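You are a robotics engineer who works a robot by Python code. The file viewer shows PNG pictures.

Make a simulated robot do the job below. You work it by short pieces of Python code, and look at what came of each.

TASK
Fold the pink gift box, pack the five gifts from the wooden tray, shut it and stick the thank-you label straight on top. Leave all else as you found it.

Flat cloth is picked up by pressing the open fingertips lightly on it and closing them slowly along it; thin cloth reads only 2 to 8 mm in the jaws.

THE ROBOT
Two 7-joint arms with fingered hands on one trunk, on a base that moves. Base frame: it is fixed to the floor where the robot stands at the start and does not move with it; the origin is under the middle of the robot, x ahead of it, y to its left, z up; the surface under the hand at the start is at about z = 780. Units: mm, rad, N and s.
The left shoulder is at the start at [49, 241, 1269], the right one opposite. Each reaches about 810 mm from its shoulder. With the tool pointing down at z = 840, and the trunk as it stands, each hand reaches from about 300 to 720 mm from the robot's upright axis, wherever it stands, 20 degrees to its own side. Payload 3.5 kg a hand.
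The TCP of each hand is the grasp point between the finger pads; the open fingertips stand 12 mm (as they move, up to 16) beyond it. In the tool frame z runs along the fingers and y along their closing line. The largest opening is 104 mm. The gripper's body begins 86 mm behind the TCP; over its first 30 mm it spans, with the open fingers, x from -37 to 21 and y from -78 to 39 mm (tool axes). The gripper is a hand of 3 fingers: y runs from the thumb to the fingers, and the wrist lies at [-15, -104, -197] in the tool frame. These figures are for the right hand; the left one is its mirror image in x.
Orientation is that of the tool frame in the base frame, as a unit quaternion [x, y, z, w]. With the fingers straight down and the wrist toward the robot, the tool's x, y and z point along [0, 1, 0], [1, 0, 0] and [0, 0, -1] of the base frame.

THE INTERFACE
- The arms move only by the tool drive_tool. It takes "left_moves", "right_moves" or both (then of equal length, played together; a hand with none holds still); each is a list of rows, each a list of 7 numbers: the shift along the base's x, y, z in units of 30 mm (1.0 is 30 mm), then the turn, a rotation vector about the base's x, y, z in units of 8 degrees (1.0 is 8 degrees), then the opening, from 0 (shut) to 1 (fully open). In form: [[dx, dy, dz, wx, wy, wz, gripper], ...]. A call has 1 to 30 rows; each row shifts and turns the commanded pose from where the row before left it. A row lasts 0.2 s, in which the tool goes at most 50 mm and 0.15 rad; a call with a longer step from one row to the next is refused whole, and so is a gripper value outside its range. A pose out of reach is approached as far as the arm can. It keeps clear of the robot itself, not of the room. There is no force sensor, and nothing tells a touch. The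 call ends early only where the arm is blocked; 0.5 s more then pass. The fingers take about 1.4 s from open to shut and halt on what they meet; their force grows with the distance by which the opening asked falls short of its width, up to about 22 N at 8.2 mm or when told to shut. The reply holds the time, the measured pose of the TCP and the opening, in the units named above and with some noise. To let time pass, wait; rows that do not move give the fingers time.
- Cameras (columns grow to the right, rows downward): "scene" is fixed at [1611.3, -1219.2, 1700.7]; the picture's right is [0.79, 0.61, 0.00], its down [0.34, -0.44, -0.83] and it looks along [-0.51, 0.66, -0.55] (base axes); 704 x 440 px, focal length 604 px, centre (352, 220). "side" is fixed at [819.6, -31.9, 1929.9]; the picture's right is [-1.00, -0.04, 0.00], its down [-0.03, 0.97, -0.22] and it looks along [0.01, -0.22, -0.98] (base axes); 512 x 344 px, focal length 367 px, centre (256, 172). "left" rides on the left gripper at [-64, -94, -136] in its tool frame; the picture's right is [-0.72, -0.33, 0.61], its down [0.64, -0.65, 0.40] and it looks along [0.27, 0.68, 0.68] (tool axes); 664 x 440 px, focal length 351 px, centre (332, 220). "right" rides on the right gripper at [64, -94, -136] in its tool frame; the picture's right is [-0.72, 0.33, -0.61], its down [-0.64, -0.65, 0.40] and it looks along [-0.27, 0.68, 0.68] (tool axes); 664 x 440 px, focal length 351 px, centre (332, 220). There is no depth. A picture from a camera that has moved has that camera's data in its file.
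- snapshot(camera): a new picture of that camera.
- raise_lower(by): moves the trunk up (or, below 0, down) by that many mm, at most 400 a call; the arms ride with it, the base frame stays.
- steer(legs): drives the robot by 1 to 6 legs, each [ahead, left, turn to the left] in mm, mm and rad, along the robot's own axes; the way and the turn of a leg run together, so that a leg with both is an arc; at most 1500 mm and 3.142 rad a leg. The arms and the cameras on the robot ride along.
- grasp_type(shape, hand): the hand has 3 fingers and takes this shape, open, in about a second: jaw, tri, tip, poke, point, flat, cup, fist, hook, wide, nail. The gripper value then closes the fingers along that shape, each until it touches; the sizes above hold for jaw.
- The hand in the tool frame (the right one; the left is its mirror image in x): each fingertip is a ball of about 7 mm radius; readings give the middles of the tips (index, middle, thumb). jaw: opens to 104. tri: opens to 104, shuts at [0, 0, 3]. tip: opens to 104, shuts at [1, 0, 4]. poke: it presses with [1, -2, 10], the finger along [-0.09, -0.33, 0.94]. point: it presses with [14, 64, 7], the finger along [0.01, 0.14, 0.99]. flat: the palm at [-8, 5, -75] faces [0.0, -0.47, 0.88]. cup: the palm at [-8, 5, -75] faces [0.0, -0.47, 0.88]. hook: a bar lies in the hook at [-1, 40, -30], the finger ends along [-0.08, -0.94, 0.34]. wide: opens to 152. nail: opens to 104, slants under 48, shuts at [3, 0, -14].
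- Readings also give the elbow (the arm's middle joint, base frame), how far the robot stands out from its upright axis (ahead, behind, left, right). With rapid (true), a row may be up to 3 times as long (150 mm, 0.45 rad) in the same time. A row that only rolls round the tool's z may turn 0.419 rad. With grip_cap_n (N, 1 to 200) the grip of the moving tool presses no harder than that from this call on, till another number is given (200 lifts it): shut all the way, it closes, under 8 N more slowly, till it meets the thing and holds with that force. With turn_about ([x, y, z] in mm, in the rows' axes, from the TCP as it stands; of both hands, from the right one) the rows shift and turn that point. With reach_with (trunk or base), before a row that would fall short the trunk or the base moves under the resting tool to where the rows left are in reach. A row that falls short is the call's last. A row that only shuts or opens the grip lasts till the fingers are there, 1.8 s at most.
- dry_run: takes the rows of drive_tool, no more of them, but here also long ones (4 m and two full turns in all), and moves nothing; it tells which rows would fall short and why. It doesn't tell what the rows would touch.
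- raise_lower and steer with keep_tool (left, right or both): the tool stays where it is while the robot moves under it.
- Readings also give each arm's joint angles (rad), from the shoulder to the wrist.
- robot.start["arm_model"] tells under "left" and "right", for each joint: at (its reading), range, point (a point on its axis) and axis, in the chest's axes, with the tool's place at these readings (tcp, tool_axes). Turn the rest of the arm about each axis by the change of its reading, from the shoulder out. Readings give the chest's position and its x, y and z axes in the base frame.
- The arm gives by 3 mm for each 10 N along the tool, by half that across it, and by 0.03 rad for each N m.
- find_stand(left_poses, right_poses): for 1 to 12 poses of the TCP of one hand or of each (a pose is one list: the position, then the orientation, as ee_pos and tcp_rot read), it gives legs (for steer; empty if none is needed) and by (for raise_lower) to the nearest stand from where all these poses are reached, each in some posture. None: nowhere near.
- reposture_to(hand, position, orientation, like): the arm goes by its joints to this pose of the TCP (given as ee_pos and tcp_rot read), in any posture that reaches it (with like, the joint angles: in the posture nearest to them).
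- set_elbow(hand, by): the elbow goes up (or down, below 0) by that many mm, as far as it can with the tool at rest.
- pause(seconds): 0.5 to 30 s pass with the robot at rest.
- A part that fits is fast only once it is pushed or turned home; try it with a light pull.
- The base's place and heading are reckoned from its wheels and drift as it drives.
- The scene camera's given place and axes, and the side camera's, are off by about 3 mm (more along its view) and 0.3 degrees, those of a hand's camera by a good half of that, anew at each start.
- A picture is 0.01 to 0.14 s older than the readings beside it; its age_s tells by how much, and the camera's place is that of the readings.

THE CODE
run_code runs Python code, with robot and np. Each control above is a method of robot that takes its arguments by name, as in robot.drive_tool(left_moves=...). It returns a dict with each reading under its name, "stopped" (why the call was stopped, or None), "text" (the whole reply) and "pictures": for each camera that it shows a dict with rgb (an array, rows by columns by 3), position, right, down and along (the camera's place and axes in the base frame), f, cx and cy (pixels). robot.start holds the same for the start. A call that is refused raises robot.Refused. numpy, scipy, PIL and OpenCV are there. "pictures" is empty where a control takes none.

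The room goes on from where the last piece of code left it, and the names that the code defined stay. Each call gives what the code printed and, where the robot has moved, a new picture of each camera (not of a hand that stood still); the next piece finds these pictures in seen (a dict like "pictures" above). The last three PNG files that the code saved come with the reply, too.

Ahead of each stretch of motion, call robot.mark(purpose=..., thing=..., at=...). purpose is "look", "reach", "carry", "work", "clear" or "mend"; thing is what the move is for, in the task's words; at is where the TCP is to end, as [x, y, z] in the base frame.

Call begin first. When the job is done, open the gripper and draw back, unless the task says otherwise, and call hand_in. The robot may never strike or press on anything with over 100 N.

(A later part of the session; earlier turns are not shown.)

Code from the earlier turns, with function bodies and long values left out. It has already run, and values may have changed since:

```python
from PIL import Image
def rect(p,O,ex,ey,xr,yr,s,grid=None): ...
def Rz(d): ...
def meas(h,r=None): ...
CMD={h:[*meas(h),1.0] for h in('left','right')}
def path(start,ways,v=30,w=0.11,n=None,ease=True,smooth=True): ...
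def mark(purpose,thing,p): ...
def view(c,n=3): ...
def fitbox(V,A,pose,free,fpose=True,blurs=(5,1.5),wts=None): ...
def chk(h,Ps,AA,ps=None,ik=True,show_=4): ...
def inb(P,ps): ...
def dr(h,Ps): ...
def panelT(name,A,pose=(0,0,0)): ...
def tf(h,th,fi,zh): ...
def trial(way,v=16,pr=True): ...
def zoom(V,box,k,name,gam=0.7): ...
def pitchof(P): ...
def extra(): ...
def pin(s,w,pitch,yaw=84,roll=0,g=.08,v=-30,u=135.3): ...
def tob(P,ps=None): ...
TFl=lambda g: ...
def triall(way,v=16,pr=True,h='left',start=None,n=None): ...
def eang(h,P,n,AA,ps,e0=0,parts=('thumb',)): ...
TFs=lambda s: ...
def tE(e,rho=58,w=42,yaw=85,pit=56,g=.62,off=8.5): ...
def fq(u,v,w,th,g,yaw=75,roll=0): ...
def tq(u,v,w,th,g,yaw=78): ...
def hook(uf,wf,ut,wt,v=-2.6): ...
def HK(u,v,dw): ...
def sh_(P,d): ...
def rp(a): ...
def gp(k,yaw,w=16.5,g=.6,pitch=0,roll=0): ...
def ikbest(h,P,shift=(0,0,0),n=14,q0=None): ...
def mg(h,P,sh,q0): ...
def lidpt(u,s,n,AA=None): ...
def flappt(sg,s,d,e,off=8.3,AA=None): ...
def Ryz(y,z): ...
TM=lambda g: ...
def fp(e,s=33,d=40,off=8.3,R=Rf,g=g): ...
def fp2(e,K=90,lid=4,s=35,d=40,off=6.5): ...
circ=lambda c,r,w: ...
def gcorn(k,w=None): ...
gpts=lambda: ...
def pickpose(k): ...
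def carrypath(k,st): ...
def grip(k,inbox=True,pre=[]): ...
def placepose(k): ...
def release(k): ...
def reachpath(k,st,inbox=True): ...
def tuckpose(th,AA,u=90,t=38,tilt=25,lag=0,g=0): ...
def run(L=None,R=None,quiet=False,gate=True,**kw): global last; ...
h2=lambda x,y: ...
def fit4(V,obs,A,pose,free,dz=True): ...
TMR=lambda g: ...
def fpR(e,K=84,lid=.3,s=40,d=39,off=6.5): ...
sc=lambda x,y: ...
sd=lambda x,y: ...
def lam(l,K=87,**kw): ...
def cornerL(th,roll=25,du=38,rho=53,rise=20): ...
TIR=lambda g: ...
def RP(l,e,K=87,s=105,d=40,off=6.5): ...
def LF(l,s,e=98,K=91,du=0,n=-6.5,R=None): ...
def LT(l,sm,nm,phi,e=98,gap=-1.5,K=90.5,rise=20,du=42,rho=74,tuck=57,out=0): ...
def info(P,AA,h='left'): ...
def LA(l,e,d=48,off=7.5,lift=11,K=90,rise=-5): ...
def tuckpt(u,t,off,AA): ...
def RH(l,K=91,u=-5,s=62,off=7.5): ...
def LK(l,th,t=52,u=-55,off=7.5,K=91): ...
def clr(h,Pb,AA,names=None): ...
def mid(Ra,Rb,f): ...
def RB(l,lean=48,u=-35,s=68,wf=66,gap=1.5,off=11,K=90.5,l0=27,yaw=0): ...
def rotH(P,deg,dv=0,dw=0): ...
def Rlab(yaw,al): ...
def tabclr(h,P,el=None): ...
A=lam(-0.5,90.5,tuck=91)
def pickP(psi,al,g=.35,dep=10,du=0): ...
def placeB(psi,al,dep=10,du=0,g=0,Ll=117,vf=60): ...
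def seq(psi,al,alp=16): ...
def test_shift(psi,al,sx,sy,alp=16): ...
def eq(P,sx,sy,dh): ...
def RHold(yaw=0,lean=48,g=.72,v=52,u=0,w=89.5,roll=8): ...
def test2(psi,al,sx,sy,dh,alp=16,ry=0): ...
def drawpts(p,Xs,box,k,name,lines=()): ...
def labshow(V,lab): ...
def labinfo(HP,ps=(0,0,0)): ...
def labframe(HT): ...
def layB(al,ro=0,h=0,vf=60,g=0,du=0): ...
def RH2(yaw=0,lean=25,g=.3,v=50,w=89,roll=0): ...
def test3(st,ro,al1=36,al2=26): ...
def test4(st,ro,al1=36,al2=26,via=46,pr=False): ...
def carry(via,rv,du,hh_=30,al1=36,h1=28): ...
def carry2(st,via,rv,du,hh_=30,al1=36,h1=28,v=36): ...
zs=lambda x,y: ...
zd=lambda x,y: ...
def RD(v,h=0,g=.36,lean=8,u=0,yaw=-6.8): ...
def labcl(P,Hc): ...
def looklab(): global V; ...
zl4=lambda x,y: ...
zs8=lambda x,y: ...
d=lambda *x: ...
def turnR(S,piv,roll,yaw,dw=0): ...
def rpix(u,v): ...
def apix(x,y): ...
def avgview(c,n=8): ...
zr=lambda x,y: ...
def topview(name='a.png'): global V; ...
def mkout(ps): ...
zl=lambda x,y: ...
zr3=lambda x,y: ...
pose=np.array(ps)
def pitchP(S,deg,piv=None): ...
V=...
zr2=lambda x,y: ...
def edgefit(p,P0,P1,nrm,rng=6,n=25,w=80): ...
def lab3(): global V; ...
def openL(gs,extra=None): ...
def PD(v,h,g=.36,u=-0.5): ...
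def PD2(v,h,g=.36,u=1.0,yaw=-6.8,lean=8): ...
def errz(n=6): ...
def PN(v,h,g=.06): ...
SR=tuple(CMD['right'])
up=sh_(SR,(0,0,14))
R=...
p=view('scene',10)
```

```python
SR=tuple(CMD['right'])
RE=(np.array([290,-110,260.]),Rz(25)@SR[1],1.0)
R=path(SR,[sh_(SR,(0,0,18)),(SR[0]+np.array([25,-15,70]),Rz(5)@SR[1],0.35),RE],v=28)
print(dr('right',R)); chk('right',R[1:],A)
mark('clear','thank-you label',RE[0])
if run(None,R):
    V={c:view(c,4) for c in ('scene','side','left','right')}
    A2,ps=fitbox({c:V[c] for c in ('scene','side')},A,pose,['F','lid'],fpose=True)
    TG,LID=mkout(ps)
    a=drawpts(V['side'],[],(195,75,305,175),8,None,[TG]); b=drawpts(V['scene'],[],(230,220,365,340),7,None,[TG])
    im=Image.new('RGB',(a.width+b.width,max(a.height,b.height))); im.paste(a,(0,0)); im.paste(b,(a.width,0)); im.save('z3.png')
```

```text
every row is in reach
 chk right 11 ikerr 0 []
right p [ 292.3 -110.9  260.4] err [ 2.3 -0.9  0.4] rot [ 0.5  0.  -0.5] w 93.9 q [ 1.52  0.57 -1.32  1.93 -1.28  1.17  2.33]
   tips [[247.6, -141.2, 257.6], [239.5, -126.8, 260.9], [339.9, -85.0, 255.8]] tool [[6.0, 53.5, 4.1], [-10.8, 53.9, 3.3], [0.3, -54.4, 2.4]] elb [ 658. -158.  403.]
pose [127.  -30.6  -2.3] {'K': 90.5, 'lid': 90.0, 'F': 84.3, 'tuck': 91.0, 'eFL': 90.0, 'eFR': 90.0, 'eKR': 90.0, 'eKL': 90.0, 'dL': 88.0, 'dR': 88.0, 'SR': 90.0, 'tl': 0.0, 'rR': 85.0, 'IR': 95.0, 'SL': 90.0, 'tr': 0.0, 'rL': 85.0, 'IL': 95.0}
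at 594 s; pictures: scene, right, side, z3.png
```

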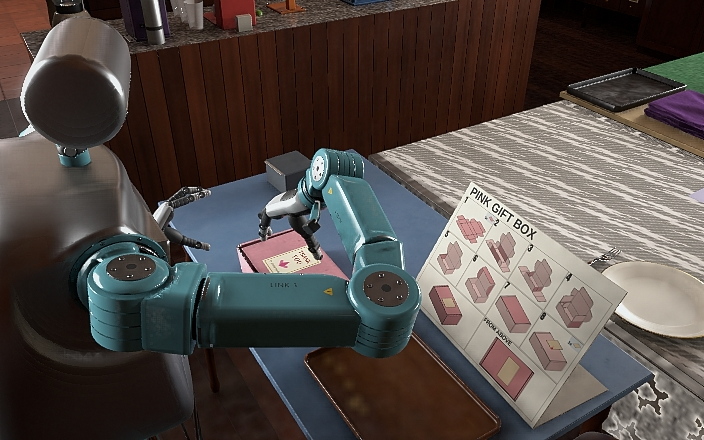

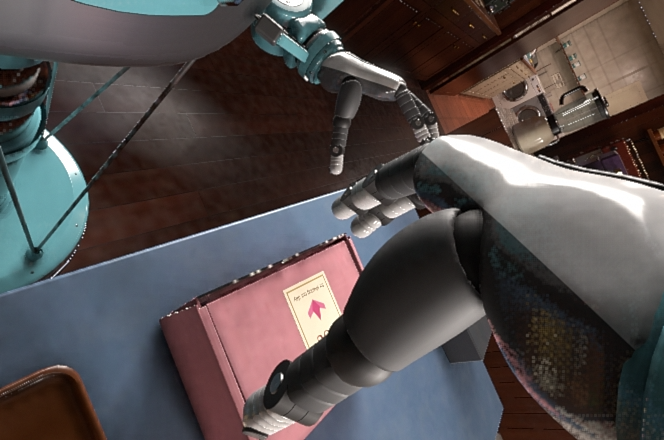

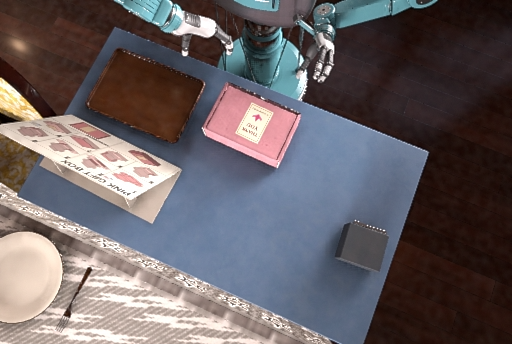

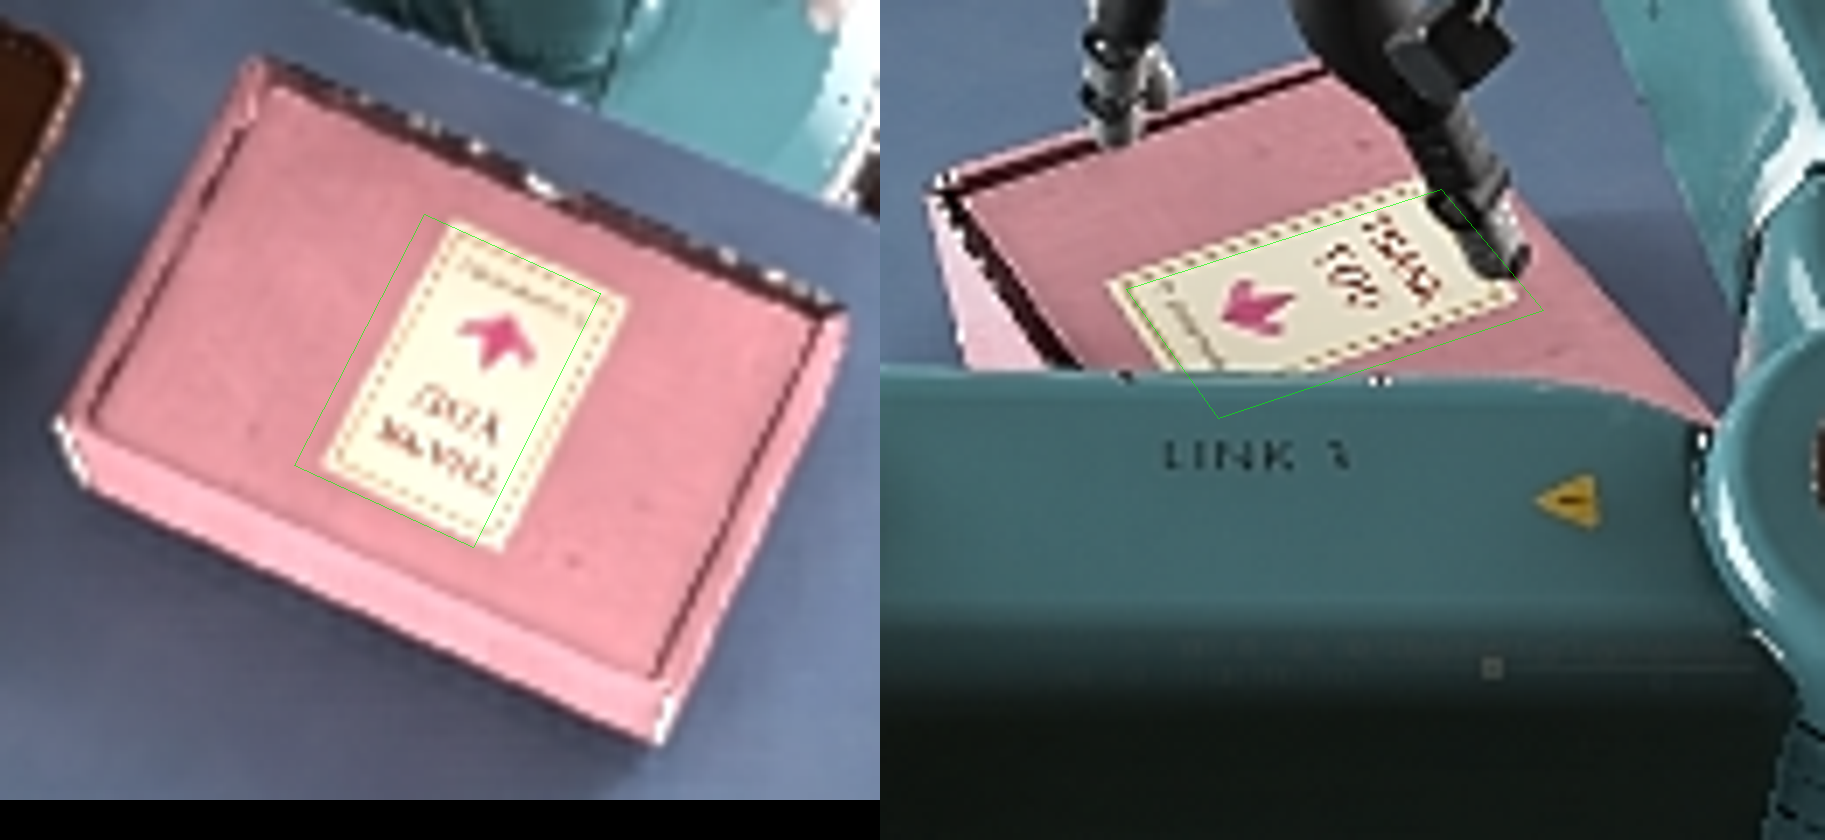

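```python
p=view('side',12)
rect(p,(pose[0],pose[1],80),Rz(pose[2])[:,0],Rz(pose[2])[:,1],(-150,150),(-110,110),4,grid=10).save('a.png')
pr=avgview('right',4)
rect(pr,(pose[0],pose[1],80),Rz(pose[2])[:,0],Rz(pose[2])[:,1],(-150,150),(-110,110),4,grid=10).save('z1.png')
s=view('scene',4); 
im=Image.new('RGB',(1408,440)); im.paste(Image.fromarray(s['rgb']),(0,0)); im.paste(Image.fromarray(robot.start['pictures']['scene']['rgb']),(704,0)); 
im2=Image.new('RGB',(1408,440+473)); im2.paste(im,(0,0)); im2.paste(Image.fromarray(p['rgb']).resize((704,473)),(0,440)); im2.paste(Image.fromarray(robot.start['pictures']['side']['rgb']).resize((704,473)),(704,440)); im2.save('z2.png')
```

```text
at 607 s; pictures: a.png, z1.png, z2.png
```

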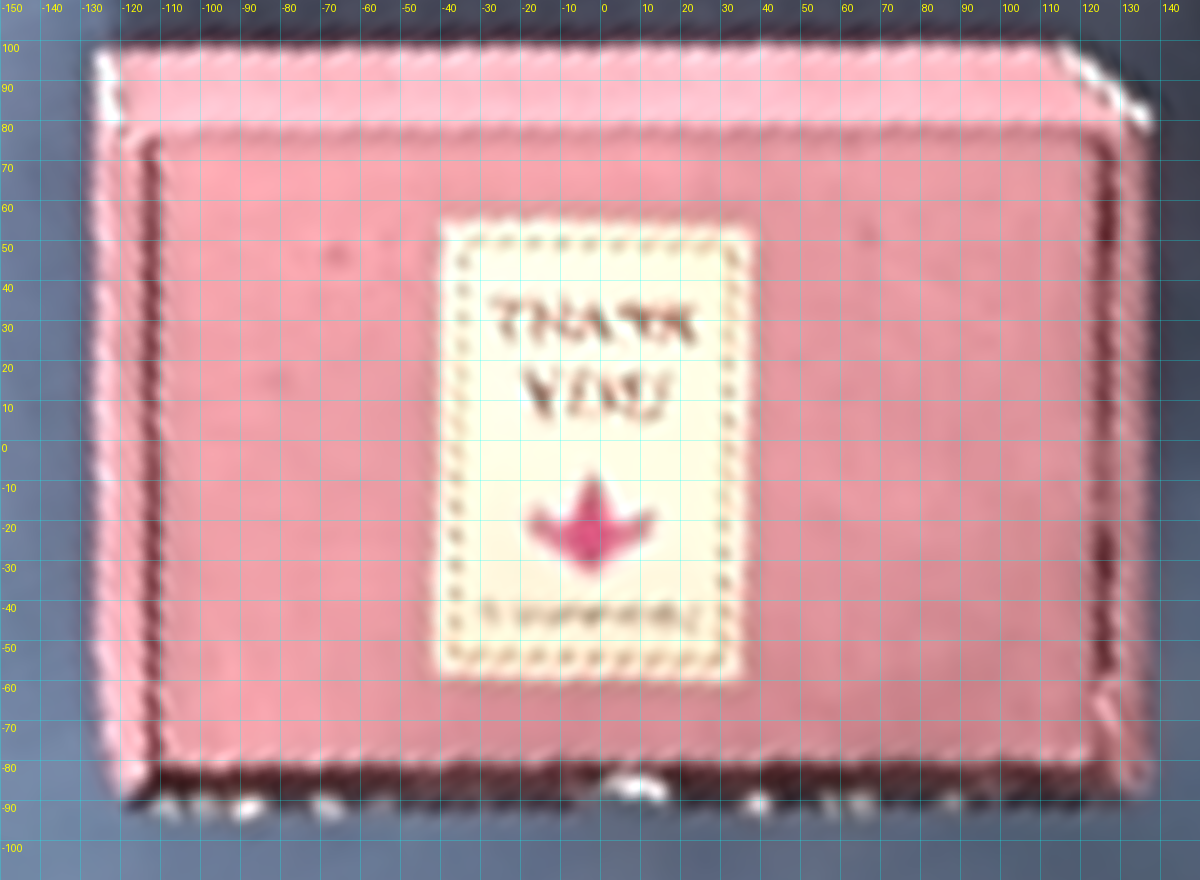

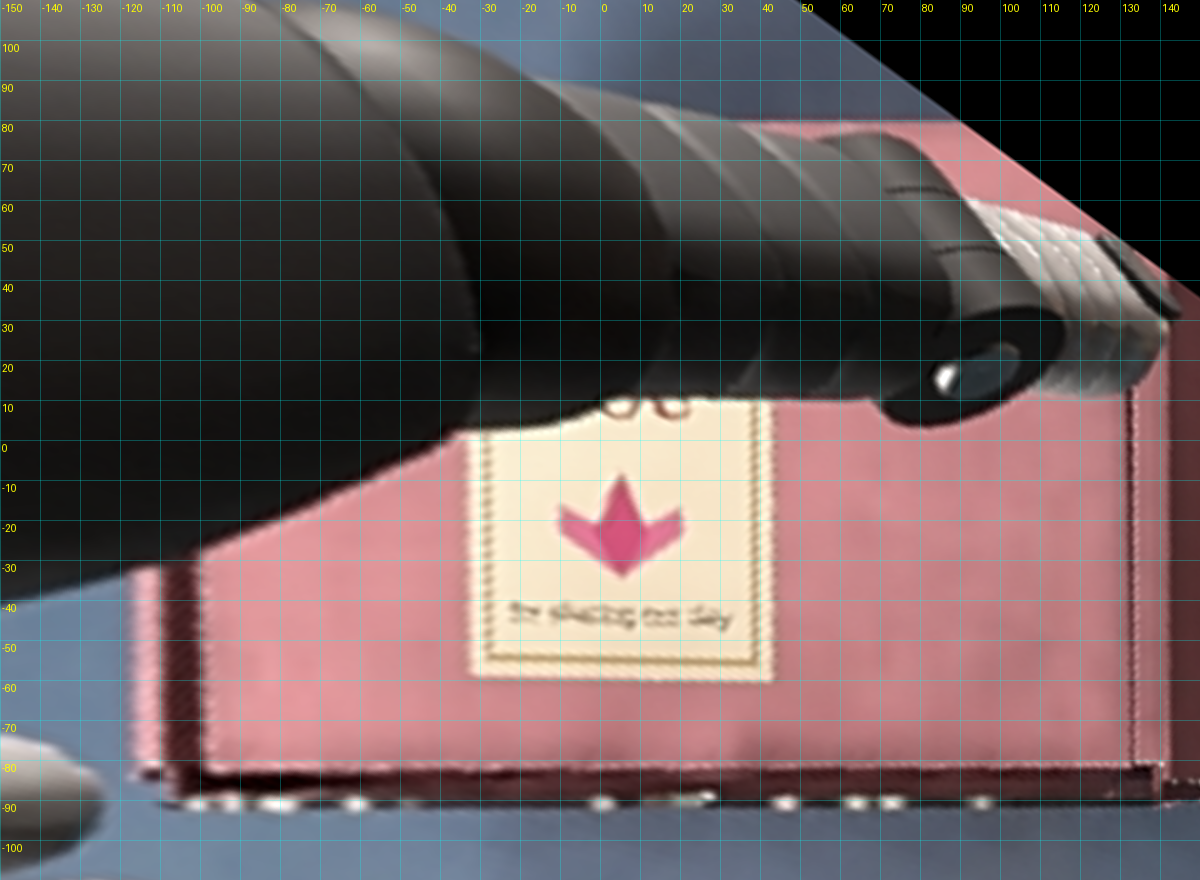

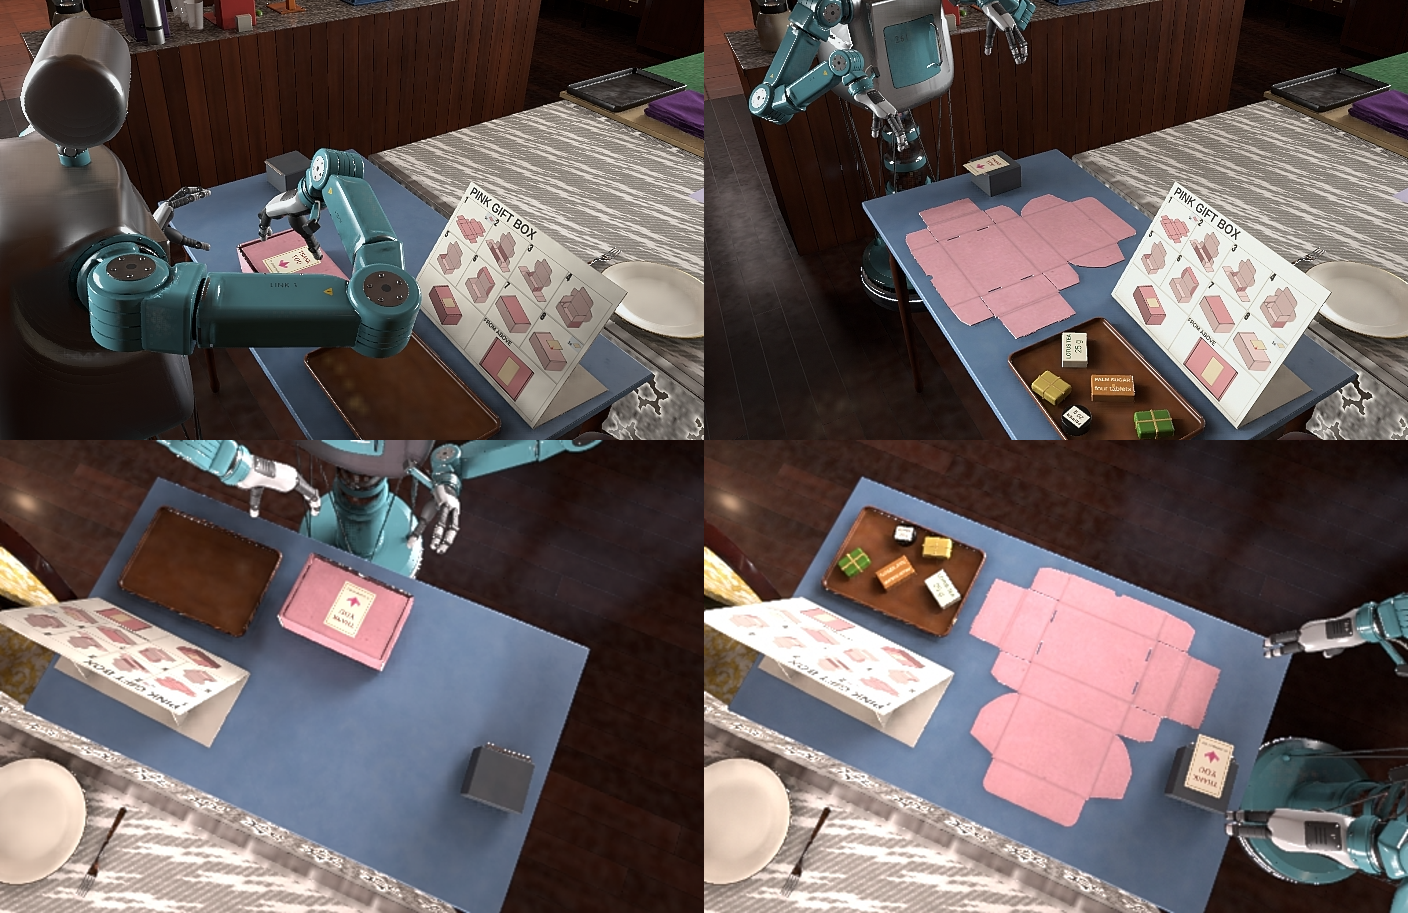

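Request:
hand_in()

```text
Handed in.
```

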